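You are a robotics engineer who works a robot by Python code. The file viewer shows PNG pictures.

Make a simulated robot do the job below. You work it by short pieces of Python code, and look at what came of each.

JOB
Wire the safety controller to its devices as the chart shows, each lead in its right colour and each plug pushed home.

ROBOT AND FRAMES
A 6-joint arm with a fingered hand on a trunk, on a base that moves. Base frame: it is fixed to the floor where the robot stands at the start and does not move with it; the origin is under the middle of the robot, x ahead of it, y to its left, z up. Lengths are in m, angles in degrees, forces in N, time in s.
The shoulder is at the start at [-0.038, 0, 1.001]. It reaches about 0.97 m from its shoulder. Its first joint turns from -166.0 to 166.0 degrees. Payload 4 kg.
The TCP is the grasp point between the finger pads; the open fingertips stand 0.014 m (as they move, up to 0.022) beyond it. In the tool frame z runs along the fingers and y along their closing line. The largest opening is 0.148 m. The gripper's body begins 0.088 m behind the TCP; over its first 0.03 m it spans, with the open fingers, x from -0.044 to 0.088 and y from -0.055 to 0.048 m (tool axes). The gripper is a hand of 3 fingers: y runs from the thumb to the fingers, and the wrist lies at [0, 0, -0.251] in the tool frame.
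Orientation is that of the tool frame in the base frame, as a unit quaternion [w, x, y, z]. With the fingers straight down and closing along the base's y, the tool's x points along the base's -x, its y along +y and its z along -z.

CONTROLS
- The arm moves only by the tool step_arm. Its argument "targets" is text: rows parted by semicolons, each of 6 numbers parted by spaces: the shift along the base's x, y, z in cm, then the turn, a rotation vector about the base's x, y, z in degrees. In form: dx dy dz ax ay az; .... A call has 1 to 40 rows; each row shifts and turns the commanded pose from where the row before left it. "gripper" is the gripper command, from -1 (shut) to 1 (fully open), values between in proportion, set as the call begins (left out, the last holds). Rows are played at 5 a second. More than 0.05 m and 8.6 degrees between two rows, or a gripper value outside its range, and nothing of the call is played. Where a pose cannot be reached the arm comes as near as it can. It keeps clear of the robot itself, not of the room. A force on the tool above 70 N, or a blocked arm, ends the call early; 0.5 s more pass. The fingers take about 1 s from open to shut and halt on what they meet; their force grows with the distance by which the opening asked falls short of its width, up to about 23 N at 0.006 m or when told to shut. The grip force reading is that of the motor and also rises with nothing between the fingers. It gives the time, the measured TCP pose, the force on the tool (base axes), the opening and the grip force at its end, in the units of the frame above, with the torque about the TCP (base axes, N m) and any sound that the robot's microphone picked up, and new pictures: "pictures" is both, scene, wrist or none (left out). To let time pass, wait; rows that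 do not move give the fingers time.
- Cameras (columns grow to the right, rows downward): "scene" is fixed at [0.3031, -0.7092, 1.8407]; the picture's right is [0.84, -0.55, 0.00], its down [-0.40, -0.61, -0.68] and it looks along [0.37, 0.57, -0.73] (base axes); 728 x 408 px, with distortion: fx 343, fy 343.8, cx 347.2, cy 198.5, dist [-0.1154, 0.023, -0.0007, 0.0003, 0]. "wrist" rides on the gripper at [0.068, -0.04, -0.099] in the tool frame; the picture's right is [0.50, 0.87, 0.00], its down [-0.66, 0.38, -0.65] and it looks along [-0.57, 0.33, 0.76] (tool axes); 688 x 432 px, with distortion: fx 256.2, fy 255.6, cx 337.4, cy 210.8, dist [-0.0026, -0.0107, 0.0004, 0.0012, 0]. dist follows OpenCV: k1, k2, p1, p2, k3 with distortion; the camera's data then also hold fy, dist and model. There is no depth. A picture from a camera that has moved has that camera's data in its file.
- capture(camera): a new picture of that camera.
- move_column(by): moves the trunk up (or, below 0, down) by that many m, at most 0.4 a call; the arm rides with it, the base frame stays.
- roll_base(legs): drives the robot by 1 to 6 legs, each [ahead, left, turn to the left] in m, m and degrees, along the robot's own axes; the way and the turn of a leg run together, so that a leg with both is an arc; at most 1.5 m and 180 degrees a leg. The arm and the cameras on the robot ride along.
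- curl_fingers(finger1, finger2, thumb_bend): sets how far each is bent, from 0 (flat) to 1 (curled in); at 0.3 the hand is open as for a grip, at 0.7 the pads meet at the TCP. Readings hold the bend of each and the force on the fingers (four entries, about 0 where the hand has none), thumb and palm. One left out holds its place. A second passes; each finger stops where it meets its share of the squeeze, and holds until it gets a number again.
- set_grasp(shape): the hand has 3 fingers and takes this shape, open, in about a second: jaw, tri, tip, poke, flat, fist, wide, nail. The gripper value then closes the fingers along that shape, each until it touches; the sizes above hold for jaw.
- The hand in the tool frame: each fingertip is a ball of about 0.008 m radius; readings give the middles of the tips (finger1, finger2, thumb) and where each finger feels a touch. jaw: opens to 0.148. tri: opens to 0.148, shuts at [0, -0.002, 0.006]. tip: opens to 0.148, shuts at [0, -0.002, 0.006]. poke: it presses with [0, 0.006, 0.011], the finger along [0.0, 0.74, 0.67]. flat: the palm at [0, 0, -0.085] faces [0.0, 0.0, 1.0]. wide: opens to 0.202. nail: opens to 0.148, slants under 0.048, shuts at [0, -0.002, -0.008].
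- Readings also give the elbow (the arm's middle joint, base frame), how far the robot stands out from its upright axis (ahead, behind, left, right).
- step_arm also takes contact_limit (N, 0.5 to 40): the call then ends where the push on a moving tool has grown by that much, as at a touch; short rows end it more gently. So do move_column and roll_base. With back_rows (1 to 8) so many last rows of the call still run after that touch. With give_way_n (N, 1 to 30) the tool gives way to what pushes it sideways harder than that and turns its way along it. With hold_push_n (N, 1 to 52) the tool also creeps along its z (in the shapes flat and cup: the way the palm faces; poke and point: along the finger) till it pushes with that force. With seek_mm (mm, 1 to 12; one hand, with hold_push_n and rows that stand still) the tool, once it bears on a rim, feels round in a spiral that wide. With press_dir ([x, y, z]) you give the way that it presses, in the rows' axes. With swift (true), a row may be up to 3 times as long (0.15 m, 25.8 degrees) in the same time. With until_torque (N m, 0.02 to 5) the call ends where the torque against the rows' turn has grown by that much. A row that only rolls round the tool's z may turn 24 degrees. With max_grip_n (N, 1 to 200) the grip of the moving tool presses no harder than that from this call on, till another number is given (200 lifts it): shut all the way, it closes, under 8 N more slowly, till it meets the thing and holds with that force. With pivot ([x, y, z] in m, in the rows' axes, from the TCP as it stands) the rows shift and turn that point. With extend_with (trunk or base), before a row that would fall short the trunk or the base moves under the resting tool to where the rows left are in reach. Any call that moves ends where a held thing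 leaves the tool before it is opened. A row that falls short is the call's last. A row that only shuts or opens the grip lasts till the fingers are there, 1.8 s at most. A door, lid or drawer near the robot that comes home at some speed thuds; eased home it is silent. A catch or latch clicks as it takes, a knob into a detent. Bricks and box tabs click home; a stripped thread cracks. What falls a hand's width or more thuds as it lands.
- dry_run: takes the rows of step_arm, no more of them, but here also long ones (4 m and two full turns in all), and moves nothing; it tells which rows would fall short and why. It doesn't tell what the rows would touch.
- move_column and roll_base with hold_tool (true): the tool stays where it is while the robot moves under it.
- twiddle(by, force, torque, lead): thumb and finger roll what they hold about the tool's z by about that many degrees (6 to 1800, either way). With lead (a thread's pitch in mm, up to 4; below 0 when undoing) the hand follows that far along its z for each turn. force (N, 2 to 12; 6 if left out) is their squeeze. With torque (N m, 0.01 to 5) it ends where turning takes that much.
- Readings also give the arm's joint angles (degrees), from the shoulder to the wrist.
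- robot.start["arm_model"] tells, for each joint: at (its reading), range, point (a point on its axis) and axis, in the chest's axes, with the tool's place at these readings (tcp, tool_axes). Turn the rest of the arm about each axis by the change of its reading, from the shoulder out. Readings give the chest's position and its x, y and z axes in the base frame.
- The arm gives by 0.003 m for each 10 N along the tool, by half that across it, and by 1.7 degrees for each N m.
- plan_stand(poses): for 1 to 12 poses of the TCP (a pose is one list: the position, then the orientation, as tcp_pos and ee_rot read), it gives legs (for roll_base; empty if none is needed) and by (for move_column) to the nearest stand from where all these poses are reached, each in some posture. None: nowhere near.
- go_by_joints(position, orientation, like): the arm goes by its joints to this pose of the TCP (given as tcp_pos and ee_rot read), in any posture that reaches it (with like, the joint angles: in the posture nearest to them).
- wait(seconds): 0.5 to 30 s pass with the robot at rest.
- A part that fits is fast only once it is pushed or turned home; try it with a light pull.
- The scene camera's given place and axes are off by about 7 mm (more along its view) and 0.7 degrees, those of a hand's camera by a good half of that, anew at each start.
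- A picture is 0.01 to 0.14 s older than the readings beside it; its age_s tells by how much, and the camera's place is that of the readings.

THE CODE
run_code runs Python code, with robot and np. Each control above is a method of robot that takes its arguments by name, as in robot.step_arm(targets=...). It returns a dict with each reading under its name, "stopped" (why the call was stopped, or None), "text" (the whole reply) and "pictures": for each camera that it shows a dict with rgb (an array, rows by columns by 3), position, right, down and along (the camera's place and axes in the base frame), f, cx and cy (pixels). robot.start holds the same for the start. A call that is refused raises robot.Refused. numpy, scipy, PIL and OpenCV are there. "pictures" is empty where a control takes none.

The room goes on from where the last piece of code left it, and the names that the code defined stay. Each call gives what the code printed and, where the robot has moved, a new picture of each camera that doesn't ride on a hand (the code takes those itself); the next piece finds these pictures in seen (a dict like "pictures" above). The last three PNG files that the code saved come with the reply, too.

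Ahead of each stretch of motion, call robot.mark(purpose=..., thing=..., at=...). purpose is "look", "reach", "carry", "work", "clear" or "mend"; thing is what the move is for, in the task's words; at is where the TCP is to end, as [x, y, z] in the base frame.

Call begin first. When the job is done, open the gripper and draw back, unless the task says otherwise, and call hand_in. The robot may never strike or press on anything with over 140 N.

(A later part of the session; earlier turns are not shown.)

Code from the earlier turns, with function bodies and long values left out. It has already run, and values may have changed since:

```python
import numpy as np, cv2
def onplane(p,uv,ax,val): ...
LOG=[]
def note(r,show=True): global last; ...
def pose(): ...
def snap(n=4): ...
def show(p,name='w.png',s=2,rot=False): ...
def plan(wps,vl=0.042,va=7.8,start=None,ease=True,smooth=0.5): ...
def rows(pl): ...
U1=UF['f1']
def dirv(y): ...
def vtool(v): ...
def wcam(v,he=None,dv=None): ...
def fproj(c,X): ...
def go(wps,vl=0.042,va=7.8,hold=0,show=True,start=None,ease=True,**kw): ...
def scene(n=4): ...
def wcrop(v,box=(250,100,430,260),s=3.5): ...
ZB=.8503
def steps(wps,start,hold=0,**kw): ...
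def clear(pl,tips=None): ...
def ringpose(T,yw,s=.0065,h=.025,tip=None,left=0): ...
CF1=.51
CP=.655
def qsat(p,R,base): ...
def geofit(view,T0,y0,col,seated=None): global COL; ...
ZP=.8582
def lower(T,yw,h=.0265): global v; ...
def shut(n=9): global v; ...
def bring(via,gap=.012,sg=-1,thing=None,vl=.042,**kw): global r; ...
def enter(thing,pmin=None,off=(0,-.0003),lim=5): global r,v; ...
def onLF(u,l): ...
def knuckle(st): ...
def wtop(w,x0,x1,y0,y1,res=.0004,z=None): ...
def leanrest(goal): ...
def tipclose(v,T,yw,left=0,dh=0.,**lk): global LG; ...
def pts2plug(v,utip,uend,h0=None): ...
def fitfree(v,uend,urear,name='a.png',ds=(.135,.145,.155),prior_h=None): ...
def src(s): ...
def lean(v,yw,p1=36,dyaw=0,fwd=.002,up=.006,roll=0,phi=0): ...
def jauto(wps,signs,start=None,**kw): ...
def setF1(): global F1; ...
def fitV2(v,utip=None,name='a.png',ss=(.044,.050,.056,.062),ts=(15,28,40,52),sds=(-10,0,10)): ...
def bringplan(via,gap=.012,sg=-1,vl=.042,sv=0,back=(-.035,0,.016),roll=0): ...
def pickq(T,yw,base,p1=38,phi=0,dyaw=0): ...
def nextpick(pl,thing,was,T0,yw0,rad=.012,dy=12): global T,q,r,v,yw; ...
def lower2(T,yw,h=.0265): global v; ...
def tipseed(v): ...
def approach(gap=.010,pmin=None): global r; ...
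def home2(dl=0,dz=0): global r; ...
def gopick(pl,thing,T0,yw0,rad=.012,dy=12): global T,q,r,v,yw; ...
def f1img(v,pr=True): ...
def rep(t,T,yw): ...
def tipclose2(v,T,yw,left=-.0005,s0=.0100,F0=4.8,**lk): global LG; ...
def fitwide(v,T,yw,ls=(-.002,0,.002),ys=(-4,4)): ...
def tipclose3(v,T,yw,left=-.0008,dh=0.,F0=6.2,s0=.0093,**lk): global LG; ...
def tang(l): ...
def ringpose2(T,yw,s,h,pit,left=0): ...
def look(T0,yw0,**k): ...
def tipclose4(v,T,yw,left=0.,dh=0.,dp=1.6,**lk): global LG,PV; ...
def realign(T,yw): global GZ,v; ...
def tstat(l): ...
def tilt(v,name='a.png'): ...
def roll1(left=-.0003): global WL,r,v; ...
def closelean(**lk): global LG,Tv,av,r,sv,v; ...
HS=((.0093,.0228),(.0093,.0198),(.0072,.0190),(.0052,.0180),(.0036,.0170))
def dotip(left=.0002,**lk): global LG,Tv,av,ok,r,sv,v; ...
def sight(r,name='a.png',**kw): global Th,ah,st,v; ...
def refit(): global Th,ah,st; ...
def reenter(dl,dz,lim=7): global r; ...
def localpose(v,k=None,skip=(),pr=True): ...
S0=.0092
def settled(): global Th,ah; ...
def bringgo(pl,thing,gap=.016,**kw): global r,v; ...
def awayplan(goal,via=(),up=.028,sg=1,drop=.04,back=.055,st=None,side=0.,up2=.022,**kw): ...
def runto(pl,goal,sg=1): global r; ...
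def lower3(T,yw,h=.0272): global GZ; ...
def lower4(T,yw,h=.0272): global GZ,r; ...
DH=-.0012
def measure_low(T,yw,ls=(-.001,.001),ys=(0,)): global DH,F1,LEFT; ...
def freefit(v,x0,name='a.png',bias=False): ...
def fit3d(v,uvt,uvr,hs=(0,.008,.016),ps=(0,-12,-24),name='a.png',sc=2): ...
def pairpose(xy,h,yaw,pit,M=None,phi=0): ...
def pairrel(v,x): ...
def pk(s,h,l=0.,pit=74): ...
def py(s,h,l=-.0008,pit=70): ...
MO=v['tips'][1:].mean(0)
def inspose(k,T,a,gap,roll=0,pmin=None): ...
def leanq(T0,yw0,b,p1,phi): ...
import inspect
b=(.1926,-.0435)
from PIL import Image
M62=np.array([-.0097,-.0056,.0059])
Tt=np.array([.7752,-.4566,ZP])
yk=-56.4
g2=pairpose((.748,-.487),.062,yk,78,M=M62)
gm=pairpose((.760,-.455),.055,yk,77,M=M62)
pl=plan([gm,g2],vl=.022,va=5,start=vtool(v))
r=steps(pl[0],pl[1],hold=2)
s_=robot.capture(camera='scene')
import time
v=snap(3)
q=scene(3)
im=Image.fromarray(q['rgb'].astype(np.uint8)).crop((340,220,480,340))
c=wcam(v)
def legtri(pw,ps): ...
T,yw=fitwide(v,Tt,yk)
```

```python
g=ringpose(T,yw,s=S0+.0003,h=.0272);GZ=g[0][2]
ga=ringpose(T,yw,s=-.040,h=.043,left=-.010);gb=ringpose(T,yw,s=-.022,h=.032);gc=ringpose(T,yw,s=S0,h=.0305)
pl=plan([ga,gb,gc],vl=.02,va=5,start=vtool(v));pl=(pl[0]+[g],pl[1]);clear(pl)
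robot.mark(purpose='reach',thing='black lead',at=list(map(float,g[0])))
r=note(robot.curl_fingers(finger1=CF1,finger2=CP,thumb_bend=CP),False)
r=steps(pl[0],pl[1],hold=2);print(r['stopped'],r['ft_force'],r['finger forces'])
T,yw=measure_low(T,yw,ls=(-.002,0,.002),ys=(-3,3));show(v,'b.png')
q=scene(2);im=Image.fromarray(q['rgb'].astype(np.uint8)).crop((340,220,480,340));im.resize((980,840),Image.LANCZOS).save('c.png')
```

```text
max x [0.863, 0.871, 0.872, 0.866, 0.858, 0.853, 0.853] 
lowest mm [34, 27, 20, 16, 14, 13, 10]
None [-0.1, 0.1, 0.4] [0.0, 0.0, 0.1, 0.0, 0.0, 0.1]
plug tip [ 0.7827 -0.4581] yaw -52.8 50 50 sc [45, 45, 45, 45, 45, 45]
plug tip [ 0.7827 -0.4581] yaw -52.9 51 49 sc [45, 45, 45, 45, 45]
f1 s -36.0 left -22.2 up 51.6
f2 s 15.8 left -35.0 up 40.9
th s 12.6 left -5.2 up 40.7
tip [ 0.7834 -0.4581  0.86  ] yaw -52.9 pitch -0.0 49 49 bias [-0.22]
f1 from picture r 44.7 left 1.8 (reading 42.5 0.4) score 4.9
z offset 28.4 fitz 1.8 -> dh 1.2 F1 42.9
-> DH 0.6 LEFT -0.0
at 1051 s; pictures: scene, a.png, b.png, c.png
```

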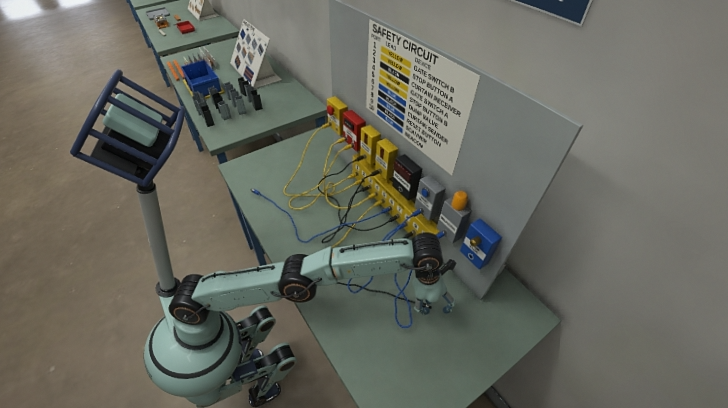

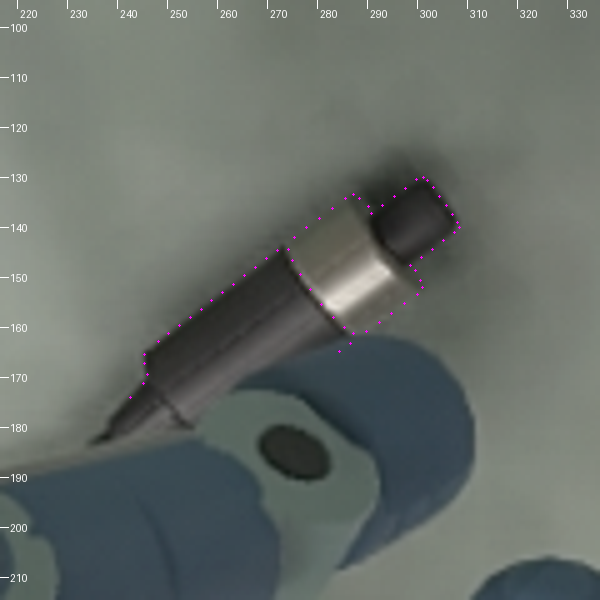

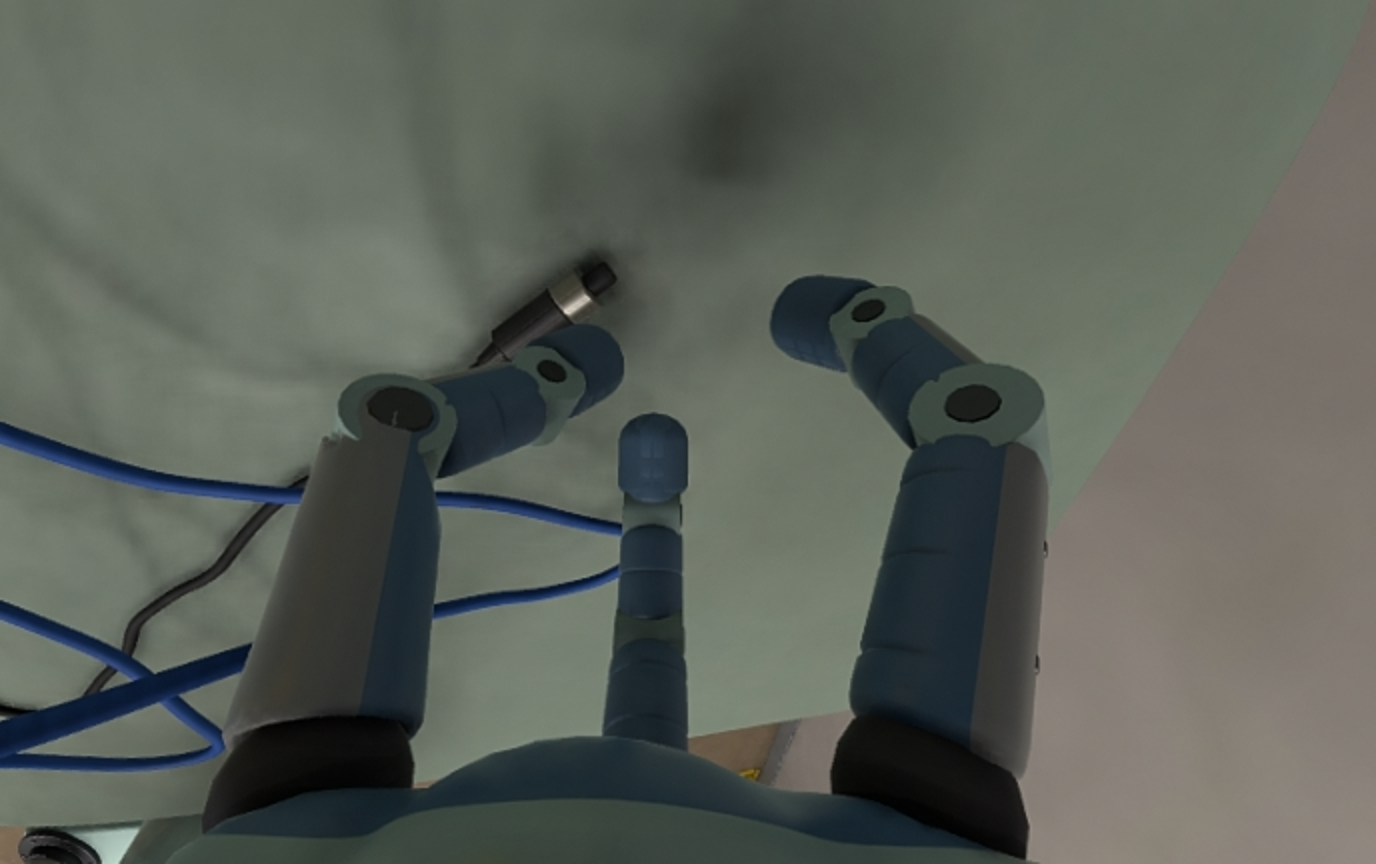

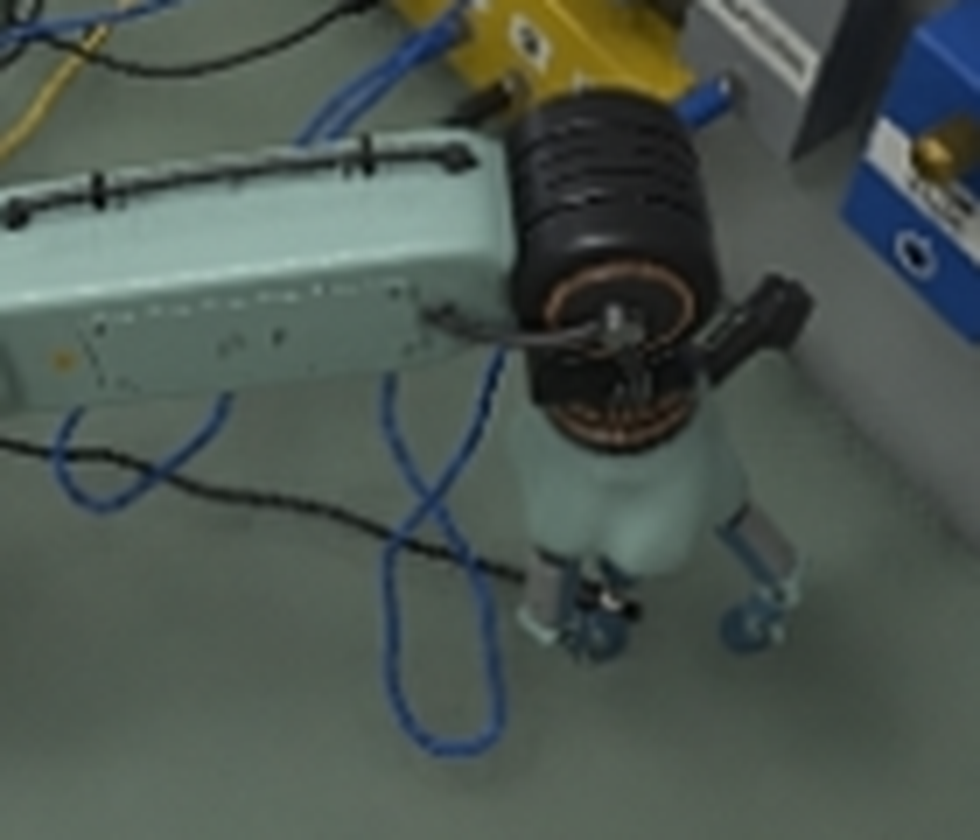

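```python
print(r['text']);print(rows(pl));print(pose(),vtool(v));print(LOG[-2]['text'])
```

```text
time: 1051.0
tcp_pos: [0.7629, -0.4653, 0.9064]
ee_rot: [0.076, 0.967, -0.228, 0.082]
ft_force: [-0.1, 0.1, 0.4]
torque: [0.02, -0.03, -0.01]
opening: 0.0387
grip_force: 0.0
shape: fingers
bend: [0.51, 0.65, 0.65]
finger forces: [0.0, 0.0, 0.1, 0.0, 0.0, 0.1]
fingertips: [[0.037, 0.0209, 0.0064], [-0.016, 0.0088, 0.0056], [0.0, -0.0165, 0.0061]]
joint angles: [38.4, 50.7, 0.0, 13.3, 4.3, 92.9, 80.6]
elbow: [0.4631, -0.2386, 1.0234]
out of reach, approached as far as the arm can: row 1 (row 1: the arm is stretched; short by 0.004 m and 2.0 degrees)
joints allow a turn about the tool's z of: [90.0, -250.0]
trunk travel left (down, up): [-0.04, 0.277]
robot x, y, heading: [0.1926, -0.0436, 0.0]
stands out: [0.663, 0.313, 0.357, 0.483]
chest position: [0.1449, -0.0428, 0.8902]
chest axes: [[0.9709, 0.0008, -0.2395], [-0.0008, 1.0, 0.0], [0.2395, 0.0002, 0.9709]]
['0.3238 0.1184 -0.3934 1.4006 1.0508 1.0659', '0.4147 0.5654 -0.7830 2.8012 2.1016 2.1318', '0.0366 0.9504 -0.6948 0.4810 0.3609 0.3661', '-0.5137 1.3086 -0.4547 0.0000 0.0000 0.0000', '-0.8483 1.3299 -0.2002 0.0000 0.0000 0.0000', '-0.4929 0.6541 -0.0394 0.0000 0.0000 0.0000', '-0.0181 0.0240 -0.3300 0.0000 -0.0000 -0.0000']
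(array([ 0.7629, -0.4653,  0.9064]), array([[ 0.88253384, -0.45360969,  0.12398494],
       [-0.42867104, -0.88443065, -0.18445476],
       [ 0.19332655,  0.10963882, -0.97498932]])) (array([ 0.76267753, -0.46464912,  0.9066588 ]), array([[ 0.88353772, -0.45204472,  0.12253664],
       [-0.42752078, -0.88526587, -0.18312794],
       [ 0.19125114,  0.10940244, -0.97542228]]))
time: 1050.4
tcp_pos: [0.7621, -0.4661, 0.9076]
ee_rot: [0.076, 0.967, -0.228, 0.082]
ft_force: [0.0, 0.0, 0.2]
mean force: [-0.02, -0.05, -0.18]
torque: [-0.01, -0.04, -0.03]
opening: 0.0387
grip_force: 0.0
shape: fingers
bend: [0.51, 0.65, 0.65]
finger forces: [0.0, 0.0, 0.0, 0.0, 0.0, 0.1]
fingertips: [[0.037, 0.0209, 0.0064], [-0.016, 0.0088, 0.0056], [0.0, -0.0165, 0.0061]]
joint angles: [38.5, 50.5, 0.0, 13.6, 4.4, 92.7, 80.4]
elbow: [0.4632, -0.2387, 1.0262]
trunk travel left (down, up): [-0.04, 0.277]
robot x, y, heading: [0.1926, -0.0436, 0.0]
stands out: [0.662, 0.313, 0.357, 0.484]
chest position: [0.1449, -0.0427, 0.8902]
chest axes: [[0.9709, 0.0008, -0.2395], [-0.0008, 1.0, 0.0], [0.2395, 0.0002, 0.9709]]
at 1051 s; pictures: none, as the robot has not moved
```

```python
g=ringpose(T,yw,s=S0+.0003,h=.0272);GZ=g[0][2]
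ga=pairpose(T-dirv(yw)*.018-dirv(yw+90)*.022,.034,yw-1,77,M=MO);gb=pairpose(T-dirv(yw)*.034-dirv(yw+90)*.008,.026,yw,79,M=MO);gc=ringpose(T,yw,s=S0,h=.0305)
pl=plan([ga,gb,gc],vl=.018,va=4,start=vtool(v));pl=(pl[0]+[g],pl[1]);clear(pl)
glow=ringpose(T,yw,s=.0014,h=.0165)
print(robot.dry_run(targets='; '.join(rows((pl[0]+[glow],pl[1]))))['text'])
print(qsat(*g,b),qsat(*glow,b))
for p1,phi in((38,0),(38,-5),(38,-8)): print(p1,phi,leanq(T,yw,b,p1,phi))
```

```text
max x [0.857, 0.856, 0.856, 0.855, 0.854, 0.854] 
lowest mm [30, 21, 16, 14, 13, 10]
every row is in reach
fingertips at the last pose, as now bent (base frame): [[0.782, -0.457, 0.866], [0.739, -0.426, 0.86], [0.762, -0.408, 0.86]]
[[36, 39, 40, 6, 83, 78]] [[36, 41, 38, 6, 83, 78]]
38 0 J4 [6, 5, 2, -3, -10, -22, -47, -67] J5 [83, 75, 61, 49, 37, 27, 19, 17] J6 [78, 78, 80, 84, 90, 103, 128, 147]
38 -5 J4 [6, 4, 0, -6, -14, -28, -51, -67] J5 [83, 75, 62, 50, 39, 30, 23, 22] J6 [78, 78, 81, 85, 93, 106, 128, 144]
38 -8 J4 [6, 4, -1, -7, -16, -31, -53, -67] J5 [83, 75, 62, 51, 40, 31, 26, 24] J6 [78, 79, 81, 86, 94, 107, 128, 142]
at 1051 s; pictures: scene
```

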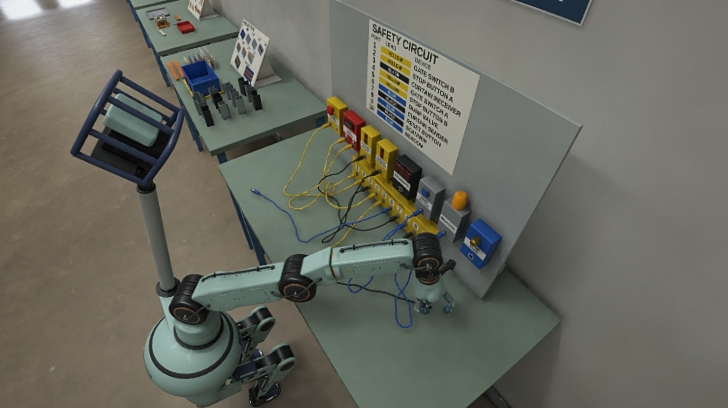

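```python
robot.mark(purpose='reach',thing='black lead',at=list(map(float,g[0])))
r=steps(pl[0],pl[1],hold=2);print(r['stopped'],r['ft_force'],r['finger forces'],r['joint angles'],'reach' in r['text'])
T,yw=measure_low(T,yw,ls=(-.002,0,.002),ys=(-3,3));show(v,'b.png')
q=scene(2);im=Image.fromarray(q['rgb'].astype(np.uint8)).crop((340,220,480,340));im.resize((980,840),Image.LANCZOS).save('c.png')
```

```text
None [0.1, -0.2, -0.1] [0.1, 0.1, 0.0, 0.0, 0.1, 0.1] [35.9, 38.8, 0.0, 40.7, 6.1, 82.6, 77.3] False
plug tip [ 0.7824 -0.4598] yaw -53.5 57 52 sc [44, 44, 44, 44, 44, 44]
plug tip [ 0.7824 -0.4598] yaw -53.5 57 53 sc [44, 44, 44, 28, 25]
f1 s 10.7 left 1.4 up 18.8
f2 s 62.0 left -15.7 up 13.1
th s 61.4 left 14.2 up 12.9
tip [ 0.7835 -0.459   0.8604] yaw -53.4 pitch 0.0 58 54 bias [-0.33]
f1 from picture r 43.7 left 1.2 (reading 42.5 0.4) score 4.6
z offset -0.1 fitz 2.2 -> dh 0.2 F1 42.4
-> DH 0.5 LEFT 0.2
at 1053 s; pictures: scene, a.png, b.png, c.png
```

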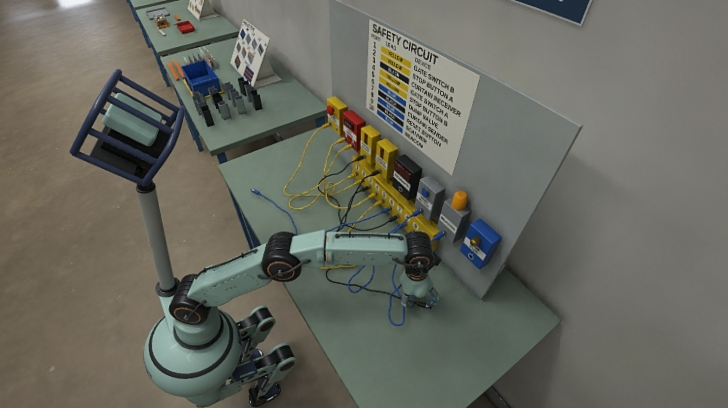

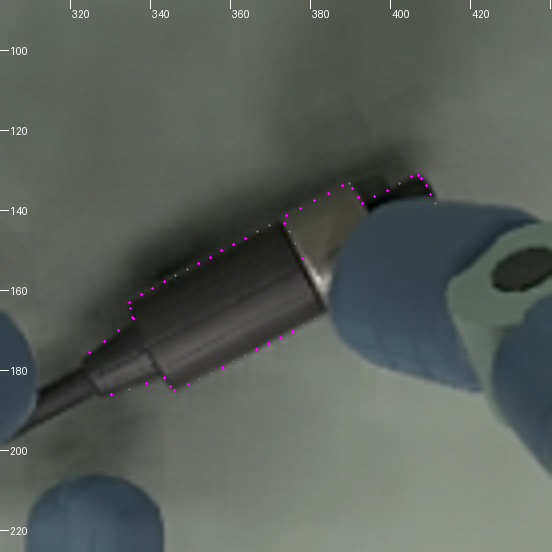

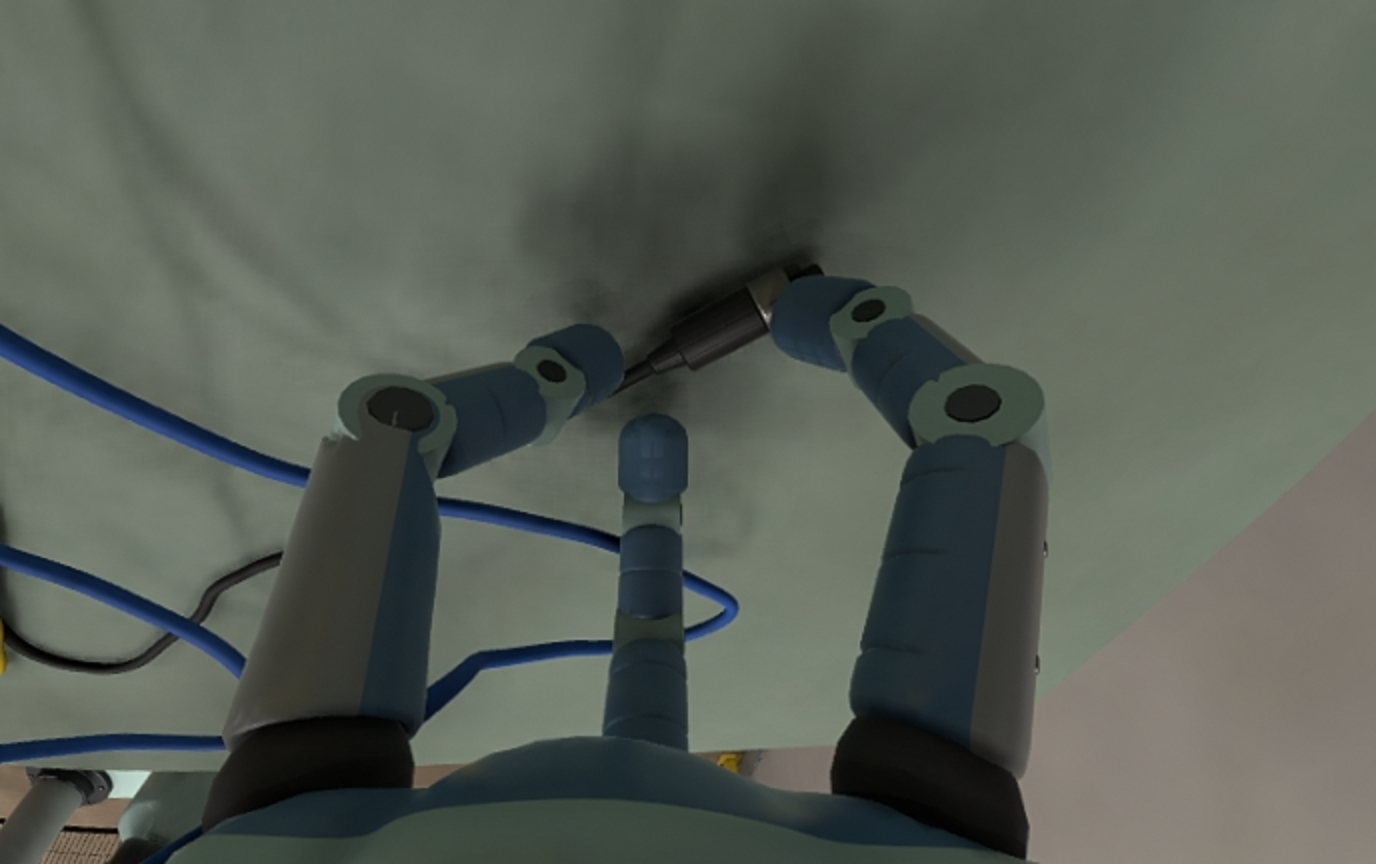

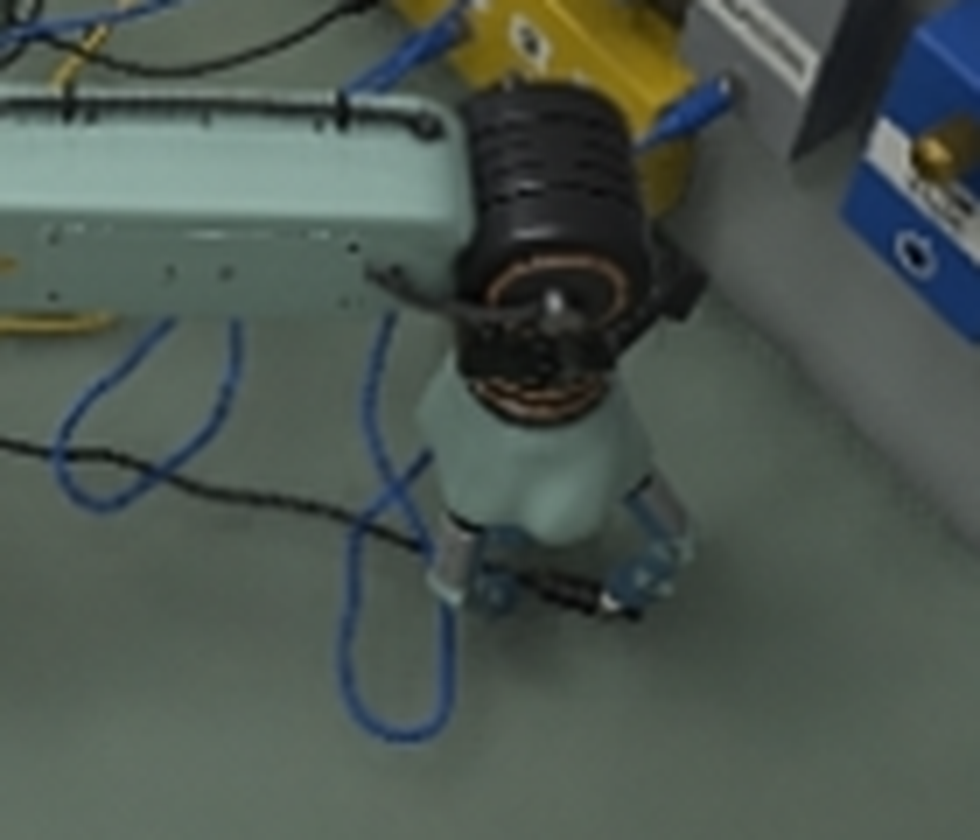

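```python
res=dotip(left=LEFT,p1=38,phi=-4,up=.008,fwd=0.);print(res)
```

```text
n 12 q end [ 27.  15.  97. -66.  22. 144.] min [ 27.  15.  39. -66.  22.  79.] max [ 36.  41.  97.   6.  83. 144.] maxstep [ 2.  7. 13. 23. 13. 23.] err 0.000
dry: every row is in reach
1054.2 [1.7, 0.0, 0.0, 0.1, 0.0, 0.2] h [17.3 11.  10.7] s -0.6 l -0.8 back 17 left 14 d 8.7
1055.5 [3.7, 5.6, 0.1, 0.0, 7.9, 0.1] h [17.2 11.2 14.4] s 0.9 l 0.1 back -8 left 23 d 8.0
False
None
at 1056 s; pictures: scene, b.png
```

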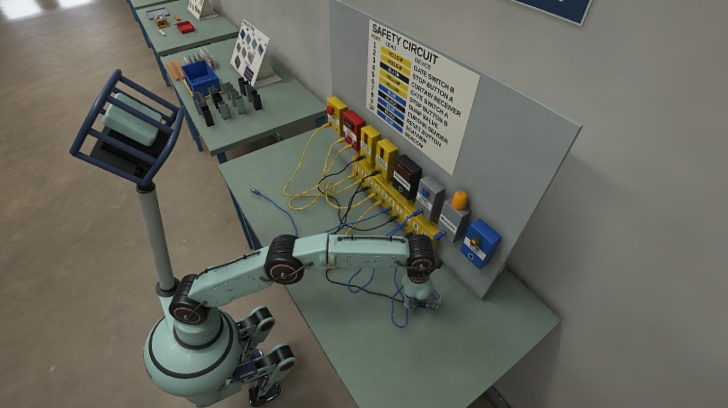

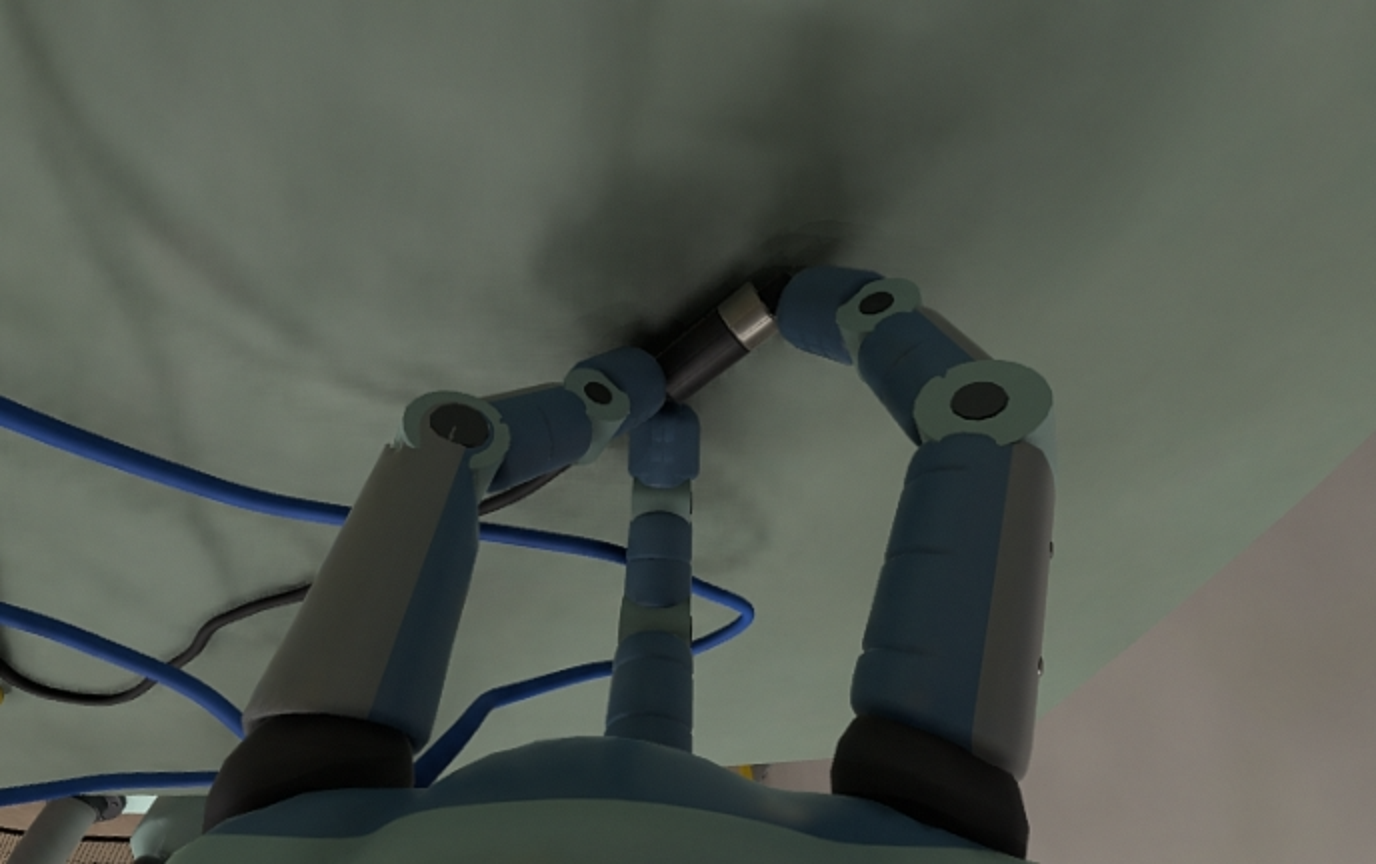

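```python
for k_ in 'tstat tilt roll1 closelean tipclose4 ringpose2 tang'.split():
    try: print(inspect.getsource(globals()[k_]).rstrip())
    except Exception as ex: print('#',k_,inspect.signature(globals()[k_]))
import dis
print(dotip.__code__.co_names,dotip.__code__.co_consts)
wcrop(v,(300,110,430,230),7).save('a.png')
```

```text
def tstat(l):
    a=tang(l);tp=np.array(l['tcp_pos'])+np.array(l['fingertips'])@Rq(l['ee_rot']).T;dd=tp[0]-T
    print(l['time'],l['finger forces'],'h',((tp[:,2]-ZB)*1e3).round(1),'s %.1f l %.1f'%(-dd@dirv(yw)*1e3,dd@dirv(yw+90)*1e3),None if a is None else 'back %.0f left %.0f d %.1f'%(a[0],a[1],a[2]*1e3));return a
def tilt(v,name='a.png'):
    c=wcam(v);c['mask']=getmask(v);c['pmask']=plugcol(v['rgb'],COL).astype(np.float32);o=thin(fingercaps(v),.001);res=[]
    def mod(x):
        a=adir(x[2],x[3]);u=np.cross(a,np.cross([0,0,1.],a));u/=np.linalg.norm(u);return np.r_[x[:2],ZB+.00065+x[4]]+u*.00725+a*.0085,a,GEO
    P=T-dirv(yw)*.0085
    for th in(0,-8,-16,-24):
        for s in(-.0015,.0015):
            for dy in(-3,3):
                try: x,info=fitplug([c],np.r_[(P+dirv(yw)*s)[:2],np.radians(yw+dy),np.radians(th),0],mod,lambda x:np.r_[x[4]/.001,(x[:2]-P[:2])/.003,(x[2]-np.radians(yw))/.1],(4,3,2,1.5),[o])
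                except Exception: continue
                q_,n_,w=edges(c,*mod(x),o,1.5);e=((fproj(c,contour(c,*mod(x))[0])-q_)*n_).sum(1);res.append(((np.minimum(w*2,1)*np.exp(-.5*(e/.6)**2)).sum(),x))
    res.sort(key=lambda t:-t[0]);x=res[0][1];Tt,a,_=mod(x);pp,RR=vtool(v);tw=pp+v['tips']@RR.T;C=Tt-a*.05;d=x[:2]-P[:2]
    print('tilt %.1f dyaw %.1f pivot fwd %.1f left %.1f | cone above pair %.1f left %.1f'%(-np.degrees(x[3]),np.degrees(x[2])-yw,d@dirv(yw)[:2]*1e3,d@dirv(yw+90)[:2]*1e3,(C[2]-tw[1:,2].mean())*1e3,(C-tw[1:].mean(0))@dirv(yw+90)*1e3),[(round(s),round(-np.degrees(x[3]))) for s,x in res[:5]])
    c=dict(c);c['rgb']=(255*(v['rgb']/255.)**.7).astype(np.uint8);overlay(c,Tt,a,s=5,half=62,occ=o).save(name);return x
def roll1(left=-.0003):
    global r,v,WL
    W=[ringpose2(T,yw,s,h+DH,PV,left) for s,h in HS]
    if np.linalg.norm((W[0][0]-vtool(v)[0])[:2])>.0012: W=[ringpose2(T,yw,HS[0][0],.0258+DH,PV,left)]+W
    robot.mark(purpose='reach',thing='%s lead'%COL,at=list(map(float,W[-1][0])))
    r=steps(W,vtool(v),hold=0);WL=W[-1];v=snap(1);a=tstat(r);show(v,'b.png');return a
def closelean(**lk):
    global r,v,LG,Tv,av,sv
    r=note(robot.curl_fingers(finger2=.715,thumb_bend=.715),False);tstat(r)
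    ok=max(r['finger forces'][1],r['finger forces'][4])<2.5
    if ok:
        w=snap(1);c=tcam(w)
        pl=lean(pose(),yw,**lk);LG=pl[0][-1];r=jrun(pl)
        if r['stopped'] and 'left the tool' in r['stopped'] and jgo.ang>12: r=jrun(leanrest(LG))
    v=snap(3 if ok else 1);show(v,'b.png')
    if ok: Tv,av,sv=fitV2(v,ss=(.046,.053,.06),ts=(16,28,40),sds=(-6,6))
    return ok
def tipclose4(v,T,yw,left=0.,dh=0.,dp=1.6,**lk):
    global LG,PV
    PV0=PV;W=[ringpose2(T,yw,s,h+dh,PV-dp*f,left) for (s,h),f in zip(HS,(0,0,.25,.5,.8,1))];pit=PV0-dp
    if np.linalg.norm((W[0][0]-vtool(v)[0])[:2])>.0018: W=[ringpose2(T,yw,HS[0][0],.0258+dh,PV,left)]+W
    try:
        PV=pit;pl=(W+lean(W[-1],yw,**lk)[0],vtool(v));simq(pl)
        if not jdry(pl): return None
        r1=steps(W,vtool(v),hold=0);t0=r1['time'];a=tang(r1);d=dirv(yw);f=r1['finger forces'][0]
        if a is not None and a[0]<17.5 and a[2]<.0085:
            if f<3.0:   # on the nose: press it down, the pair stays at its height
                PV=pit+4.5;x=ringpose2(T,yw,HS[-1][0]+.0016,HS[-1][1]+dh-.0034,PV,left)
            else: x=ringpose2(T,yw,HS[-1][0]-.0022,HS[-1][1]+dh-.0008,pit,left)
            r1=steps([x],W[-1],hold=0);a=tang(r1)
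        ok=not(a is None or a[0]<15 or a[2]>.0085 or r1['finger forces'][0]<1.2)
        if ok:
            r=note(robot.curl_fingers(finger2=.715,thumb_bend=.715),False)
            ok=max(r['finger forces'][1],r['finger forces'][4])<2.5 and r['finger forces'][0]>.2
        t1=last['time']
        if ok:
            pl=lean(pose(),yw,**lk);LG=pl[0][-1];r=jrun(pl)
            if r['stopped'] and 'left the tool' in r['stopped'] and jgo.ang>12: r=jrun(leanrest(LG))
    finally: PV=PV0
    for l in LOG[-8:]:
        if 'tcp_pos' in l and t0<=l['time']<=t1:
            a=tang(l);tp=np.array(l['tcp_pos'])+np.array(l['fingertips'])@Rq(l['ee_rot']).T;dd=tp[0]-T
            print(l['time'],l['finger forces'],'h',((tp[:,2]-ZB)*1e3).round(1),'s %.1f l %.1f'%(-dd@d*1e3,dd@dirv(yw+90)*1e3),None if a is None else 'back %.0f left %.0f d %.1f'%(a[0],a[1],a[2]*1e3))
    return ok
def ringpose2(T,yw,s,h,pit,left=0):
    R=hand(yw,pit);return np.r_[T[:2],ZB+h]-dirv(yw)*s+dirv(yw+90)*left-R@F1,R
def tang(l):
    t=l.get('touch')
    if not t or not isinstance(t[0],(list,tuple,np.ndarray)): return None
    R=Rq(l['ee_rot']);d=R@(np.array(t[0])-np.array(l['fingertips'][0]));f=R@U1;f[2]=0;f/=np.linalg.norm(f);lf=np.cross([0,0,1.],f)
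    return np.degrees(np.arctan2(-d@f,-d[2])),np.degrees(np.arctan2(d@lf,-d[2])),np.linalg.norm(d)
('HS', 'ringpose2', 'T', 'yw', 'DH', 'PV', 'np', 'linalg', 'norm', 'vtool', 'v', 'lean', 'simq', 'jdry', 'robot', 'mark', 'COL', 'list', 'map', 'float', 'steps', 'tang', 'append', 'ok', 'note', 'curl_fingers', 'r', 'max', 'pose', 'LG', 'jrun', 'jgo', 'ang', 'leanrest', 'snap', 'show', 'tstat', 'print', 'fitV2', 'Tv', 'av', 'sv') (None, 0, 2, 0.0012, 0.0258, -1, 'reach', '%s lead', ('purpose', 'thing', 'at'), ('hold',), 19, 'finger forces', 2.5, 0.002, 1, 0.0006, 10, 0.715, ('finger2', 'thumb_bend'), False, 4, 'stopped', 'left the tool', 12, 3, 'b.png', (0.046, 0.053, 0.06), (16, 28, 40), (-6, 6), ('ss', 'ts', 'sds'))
at 1056 s; pictures: a.png
```

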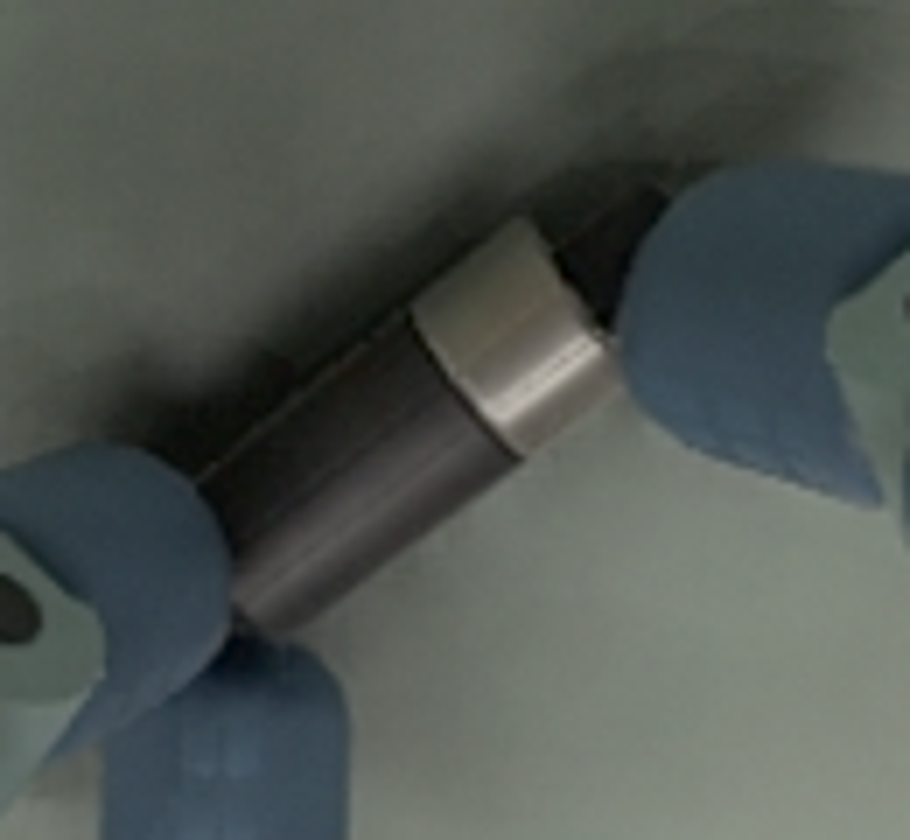

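```python
x=tilt(v);print(x,np.degrees(x[2:4]));print(HS,DH,LEFT)
for l in LOG[-3:]: print(l.get('time'),l.get('touch'),l.get('fingertips'))
```

```text
tilt 0.4 dyaw 9.6 pivot fwd -1.9 left 4.8 | cone above pair -4.3 left 1.7 [(46, 0), (46, 0), (46, 1), (46, 1), (46, 1)]
[ 7.80146489e-01 -4.48561600e-01 -7.66115330e-01 -7.60099283e-03
  2.37009143e-04] [-43.89517501  -0.43550481]
((0.0093, 0.0228), (0.0093, 0.0198), (0.0072, 0.019), (0.0052, 0.018), (0.0036, 0.017)) 0.0005442861087801242 0.00019794523669820568
1052.7 None [[0.037, 0.0209, 0.0064], [-0.016, 0.0088, 0.0056], [0.0, -0.0165, 0.0061]]
1054.2 [[0.0386, 0.0207, 0.0142], None, None] [[0.0405, 0.0242, 0.0065], [-0.016, 0.0088, 0.0056], [0.0, -0.0165, 0.0061]]
1055.5 [[0.0416, 0.0192, 0.014], [-0.0065, 0.0049, 0.0092], [0.0014, -0.0007, 0.0075]] [[0.04, 0.0218, 0.0066], [-0.0089, 0.0089, 0.0065], [-0.0003, -0.0051, 0.0034]]
at 1056 s; pictures: a.png
```

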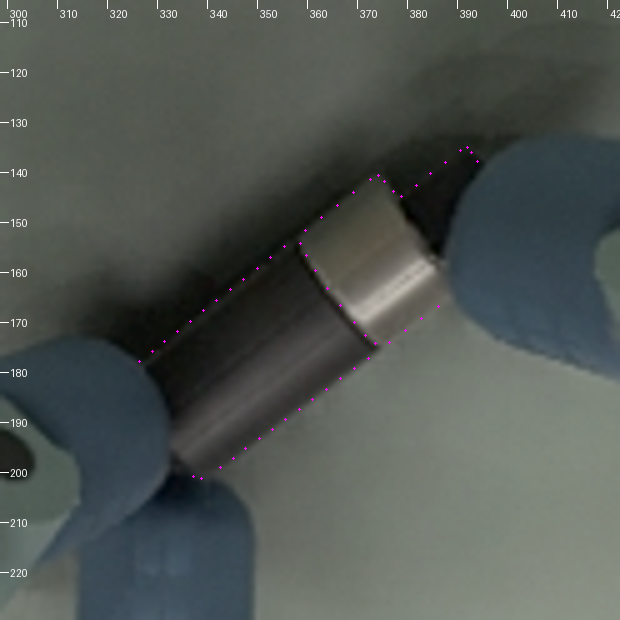

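```python
yw=float(np.degrees(x[2]));T=np.r_[x[:2],ZP]+dirv(yw)*.0085
T,yw=realign(T,yw);print(T,yw,r['joint angles'],'reach' in r['text']);show(v,'b.png')
for p1,phi in((38,0),(38,-8),(38,-14),(38,10)): print(p1,phi,leanq(T,yw,b,p1,phi))
```

```text
[0.49, 0.66, 0.64] [[0.0438, 0.0191, 0.0056], [-0.0127, 0.0106, 0.0071], [0.0, -0.0182, 0.006]]
plug tip [ 0.784 -0.449] yaw -47.2 34 31 sc [30, 26, 23, 23, 23, 23]
plug tip [ 0.7833 -0.4488] yaw -48.2 44 41 sc [37, 37, 36, 36, 22]
plug tip [ 0.7776 -0.4518] yaw -51.9 47 47 sc [41, 40, 33, 33, 33, 29]
plug tip [ 0.7775 -0.4518] yaw -52.0 48 48 sc [41, 41, 41, 40, 24]
f1 s 8.0 left 6.2 up 21.1
f2 s 58.6 left -12.4 up 13.6
th s 62.0 left 16.3 up 14.4
tip [ 0.778  -0.4514  0.8594] yaw -52.0 pitch 0.0 49 48 bias [-0.25]
f1 from picture r 44.5 left 1.2 (reading 44.3 0.2) score 4.6
z offset 1.2 fitz 1.2 -> dh 0.3 F1 43.8
-> DH -0.1 LEFT -0.3
[ 0.77749176 -0.45184902  0.8582    ] -52.01541994888485 [36.0, 40.6, 0.0, 38.8, 5.9, 82.7, 78.8] False
38 0 J4 [6, 5, 2, -2, -9, -22, -49, -70] J5 [80, 73, 59, 47, 36, 25, 18, 16] J6 [77, 77, 79, 83, 89, 102, 129, 150]
38 -8 J4 [6, 4, -1, -7, -16, -31, -54, -69] J5 [80, 73, 61, 49, 39, 30, 24, 23] J6 [77, 78, 80, 85, 94, 107, 130, 144]
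38 -14 J4 [6, 4, -1, -7, -15, -26, -40, -59, -70] J5 [80, 74, 64, 55, 46, 39, 33, 29, 29] J6 [77, 78, 80, 85, 91, 100, 113, 131, 141]
38 10 J4 [6, 6, 5, 4, 1, -5, -34, -79] J5 [80, 72, 58, 45, 32, 20, 9, 7] J6 [77, 77, 77, 79, 82, 90, 120, 166]
at 1059 s; pictures: scene, a.png, b.png
```

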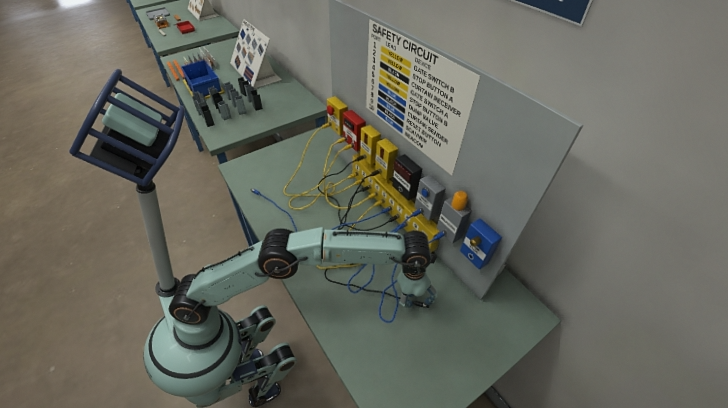

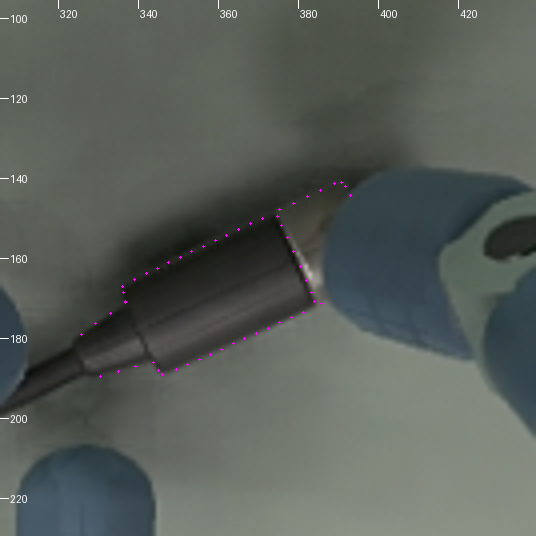

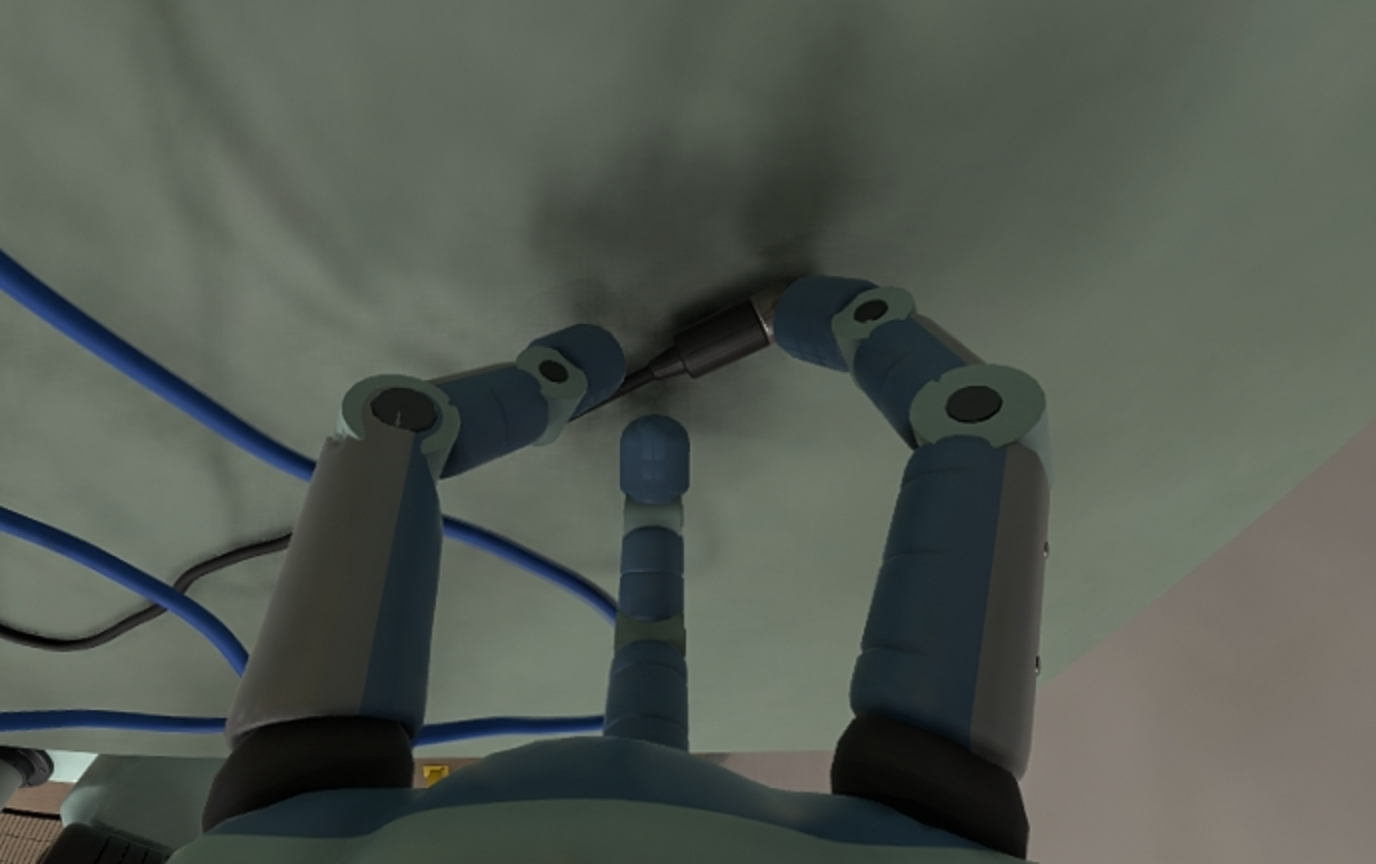

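```python
g=ringpose(T,yw,s=S0+.0017,h=.0268);GZ=g[0][2]
robot.mark(purpose='mend',thing='black lead',at=list(map(float,g[0])))
r=go([g],vl=.005,va=3,start=vtool(v),hold=1,show=False)
T,yw=measure_low(T,yw,ls=(-.002,0,.002),ys=(-3,3))
# history of nose contacts just before the pair closed
for i,l in enumerate(LOG[1:],1):
    if 'bend' in l and 'bend' in LOG[i-1] and l['time']>650 and LOG[i-1]['bend'][0]<.53 and LOG[i-1]['bend'][1]<.665 and l['bend'][1]+l['bend'][2]>1.33 and l['bend'][0]<.56:
        a=tang(LOG[i-1]);f=np.array(LOG[i-1]['fingertips'][0])
        print(l['time'],LOG[i-1]['finger forces'][0],None if a is None else np.round(a[:2]),'r %.1f'%(f@U1*1e3),'->',l['finger forces'])
```

```text
plug tip [ 0.7778 -0.4519] yaw -52.6 60 58 sc [47, 47, 47, 47, 46, 46]
plug tip [ 0.7778 -0.4519] yaw -52.6 61 59 sc [47, 47, 47, 30, 26]
f1 s 9.3 left -1.3 up 18.0
f2 s 60.8 left -16.9 up 10.1
th s 62.5 left 12.0 up 10.7
tip [ 0.7783 -0.4516  0.8589] yaw -52.2 pitch 0.0 60 58 bias [-0.35]
f1 from picture r 44.3 left 0.9 (reading 44.3 0.2) score 4.1
z offset -2.0 fitz 0.7 -> dh -0.9 F1 43.7
-> DH -0.8 LEFT -0.5
654.4 7.4 [23.  6.] r 42.0 -> [7.9, 0.0, 0.0, 0.0, 0.1, 0.1]
690.6 0.4 [18. -8.] r 42.5 -> [1.4, 6.3, 0.0, 0.0, 4.4, 0.1]
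693.1 1.4 [ 15. -24.] r 41.7 -> [0.0, 0.3, 0.1, 0.1, 9.2, 0.0]
707.5 3.3 [32. 32.] r 44.5 -> [2.5, 3.5, 0.0, 0.0, 4.0, 0.0]
717.1 4.5 [20. -9.] r 43.6 -> [5.8, 0.0, 0.1, 0.0, 0.1, 0.1]
761.6 6.3 [25. -4.] r 44.1 -> [4.3, 0.0, 0.1, 0.0, 0.0, 0.0]
799.4 7.1 [ 25. -37.] r 44.8 -> [2.2, 0.0, 0.0, 0.0, 0.0, 0.0]
836.0 5.1 [ 22. -10.] r 44.7 -> [5.6, 0.0, 0.1, 0.0, 0.1, 0.0]
870.7 5.4 [ 22. -19.] r 46.0 -> [0.1, 2.0, 0.0, 0.0, 1.5, 0.0]
880.4 4.7 [24. 30.] r 45.1 -> [3.0, 0.1, 0.1, 0.1, 0.2, 0.0]
931.7 0.0 None r 44.0 -> [0.0, 0.0, 0.1, 0.1, 0.0, 0.0]
944.2 0.0 None r 44.0 -> [0.1, 0.0, 0.1, 0.0, 0.0, 0.1]
955.0 5.3 [26.  3.] r 42.9 -> [5.6, 0.9, 0.1, 0.1, 0.6, 0.0]
987.6 0.0 None r 43.1 -> [0.1, 0.1, 0.1, 0.0, 0.1, 0.0]
1022.5 5.5 [ 34. -12.] r 44.1 -> [2.9, 0.0, 0.1, 0.0, 0.0, 0.0]
1055.5 1.7 [17. 14.] r 47.2 -> [3.7, 5.6, 0.1, 0.0, 7.9, 0.1]
at 1060 s; pictures: scene, a.png, b.png
```

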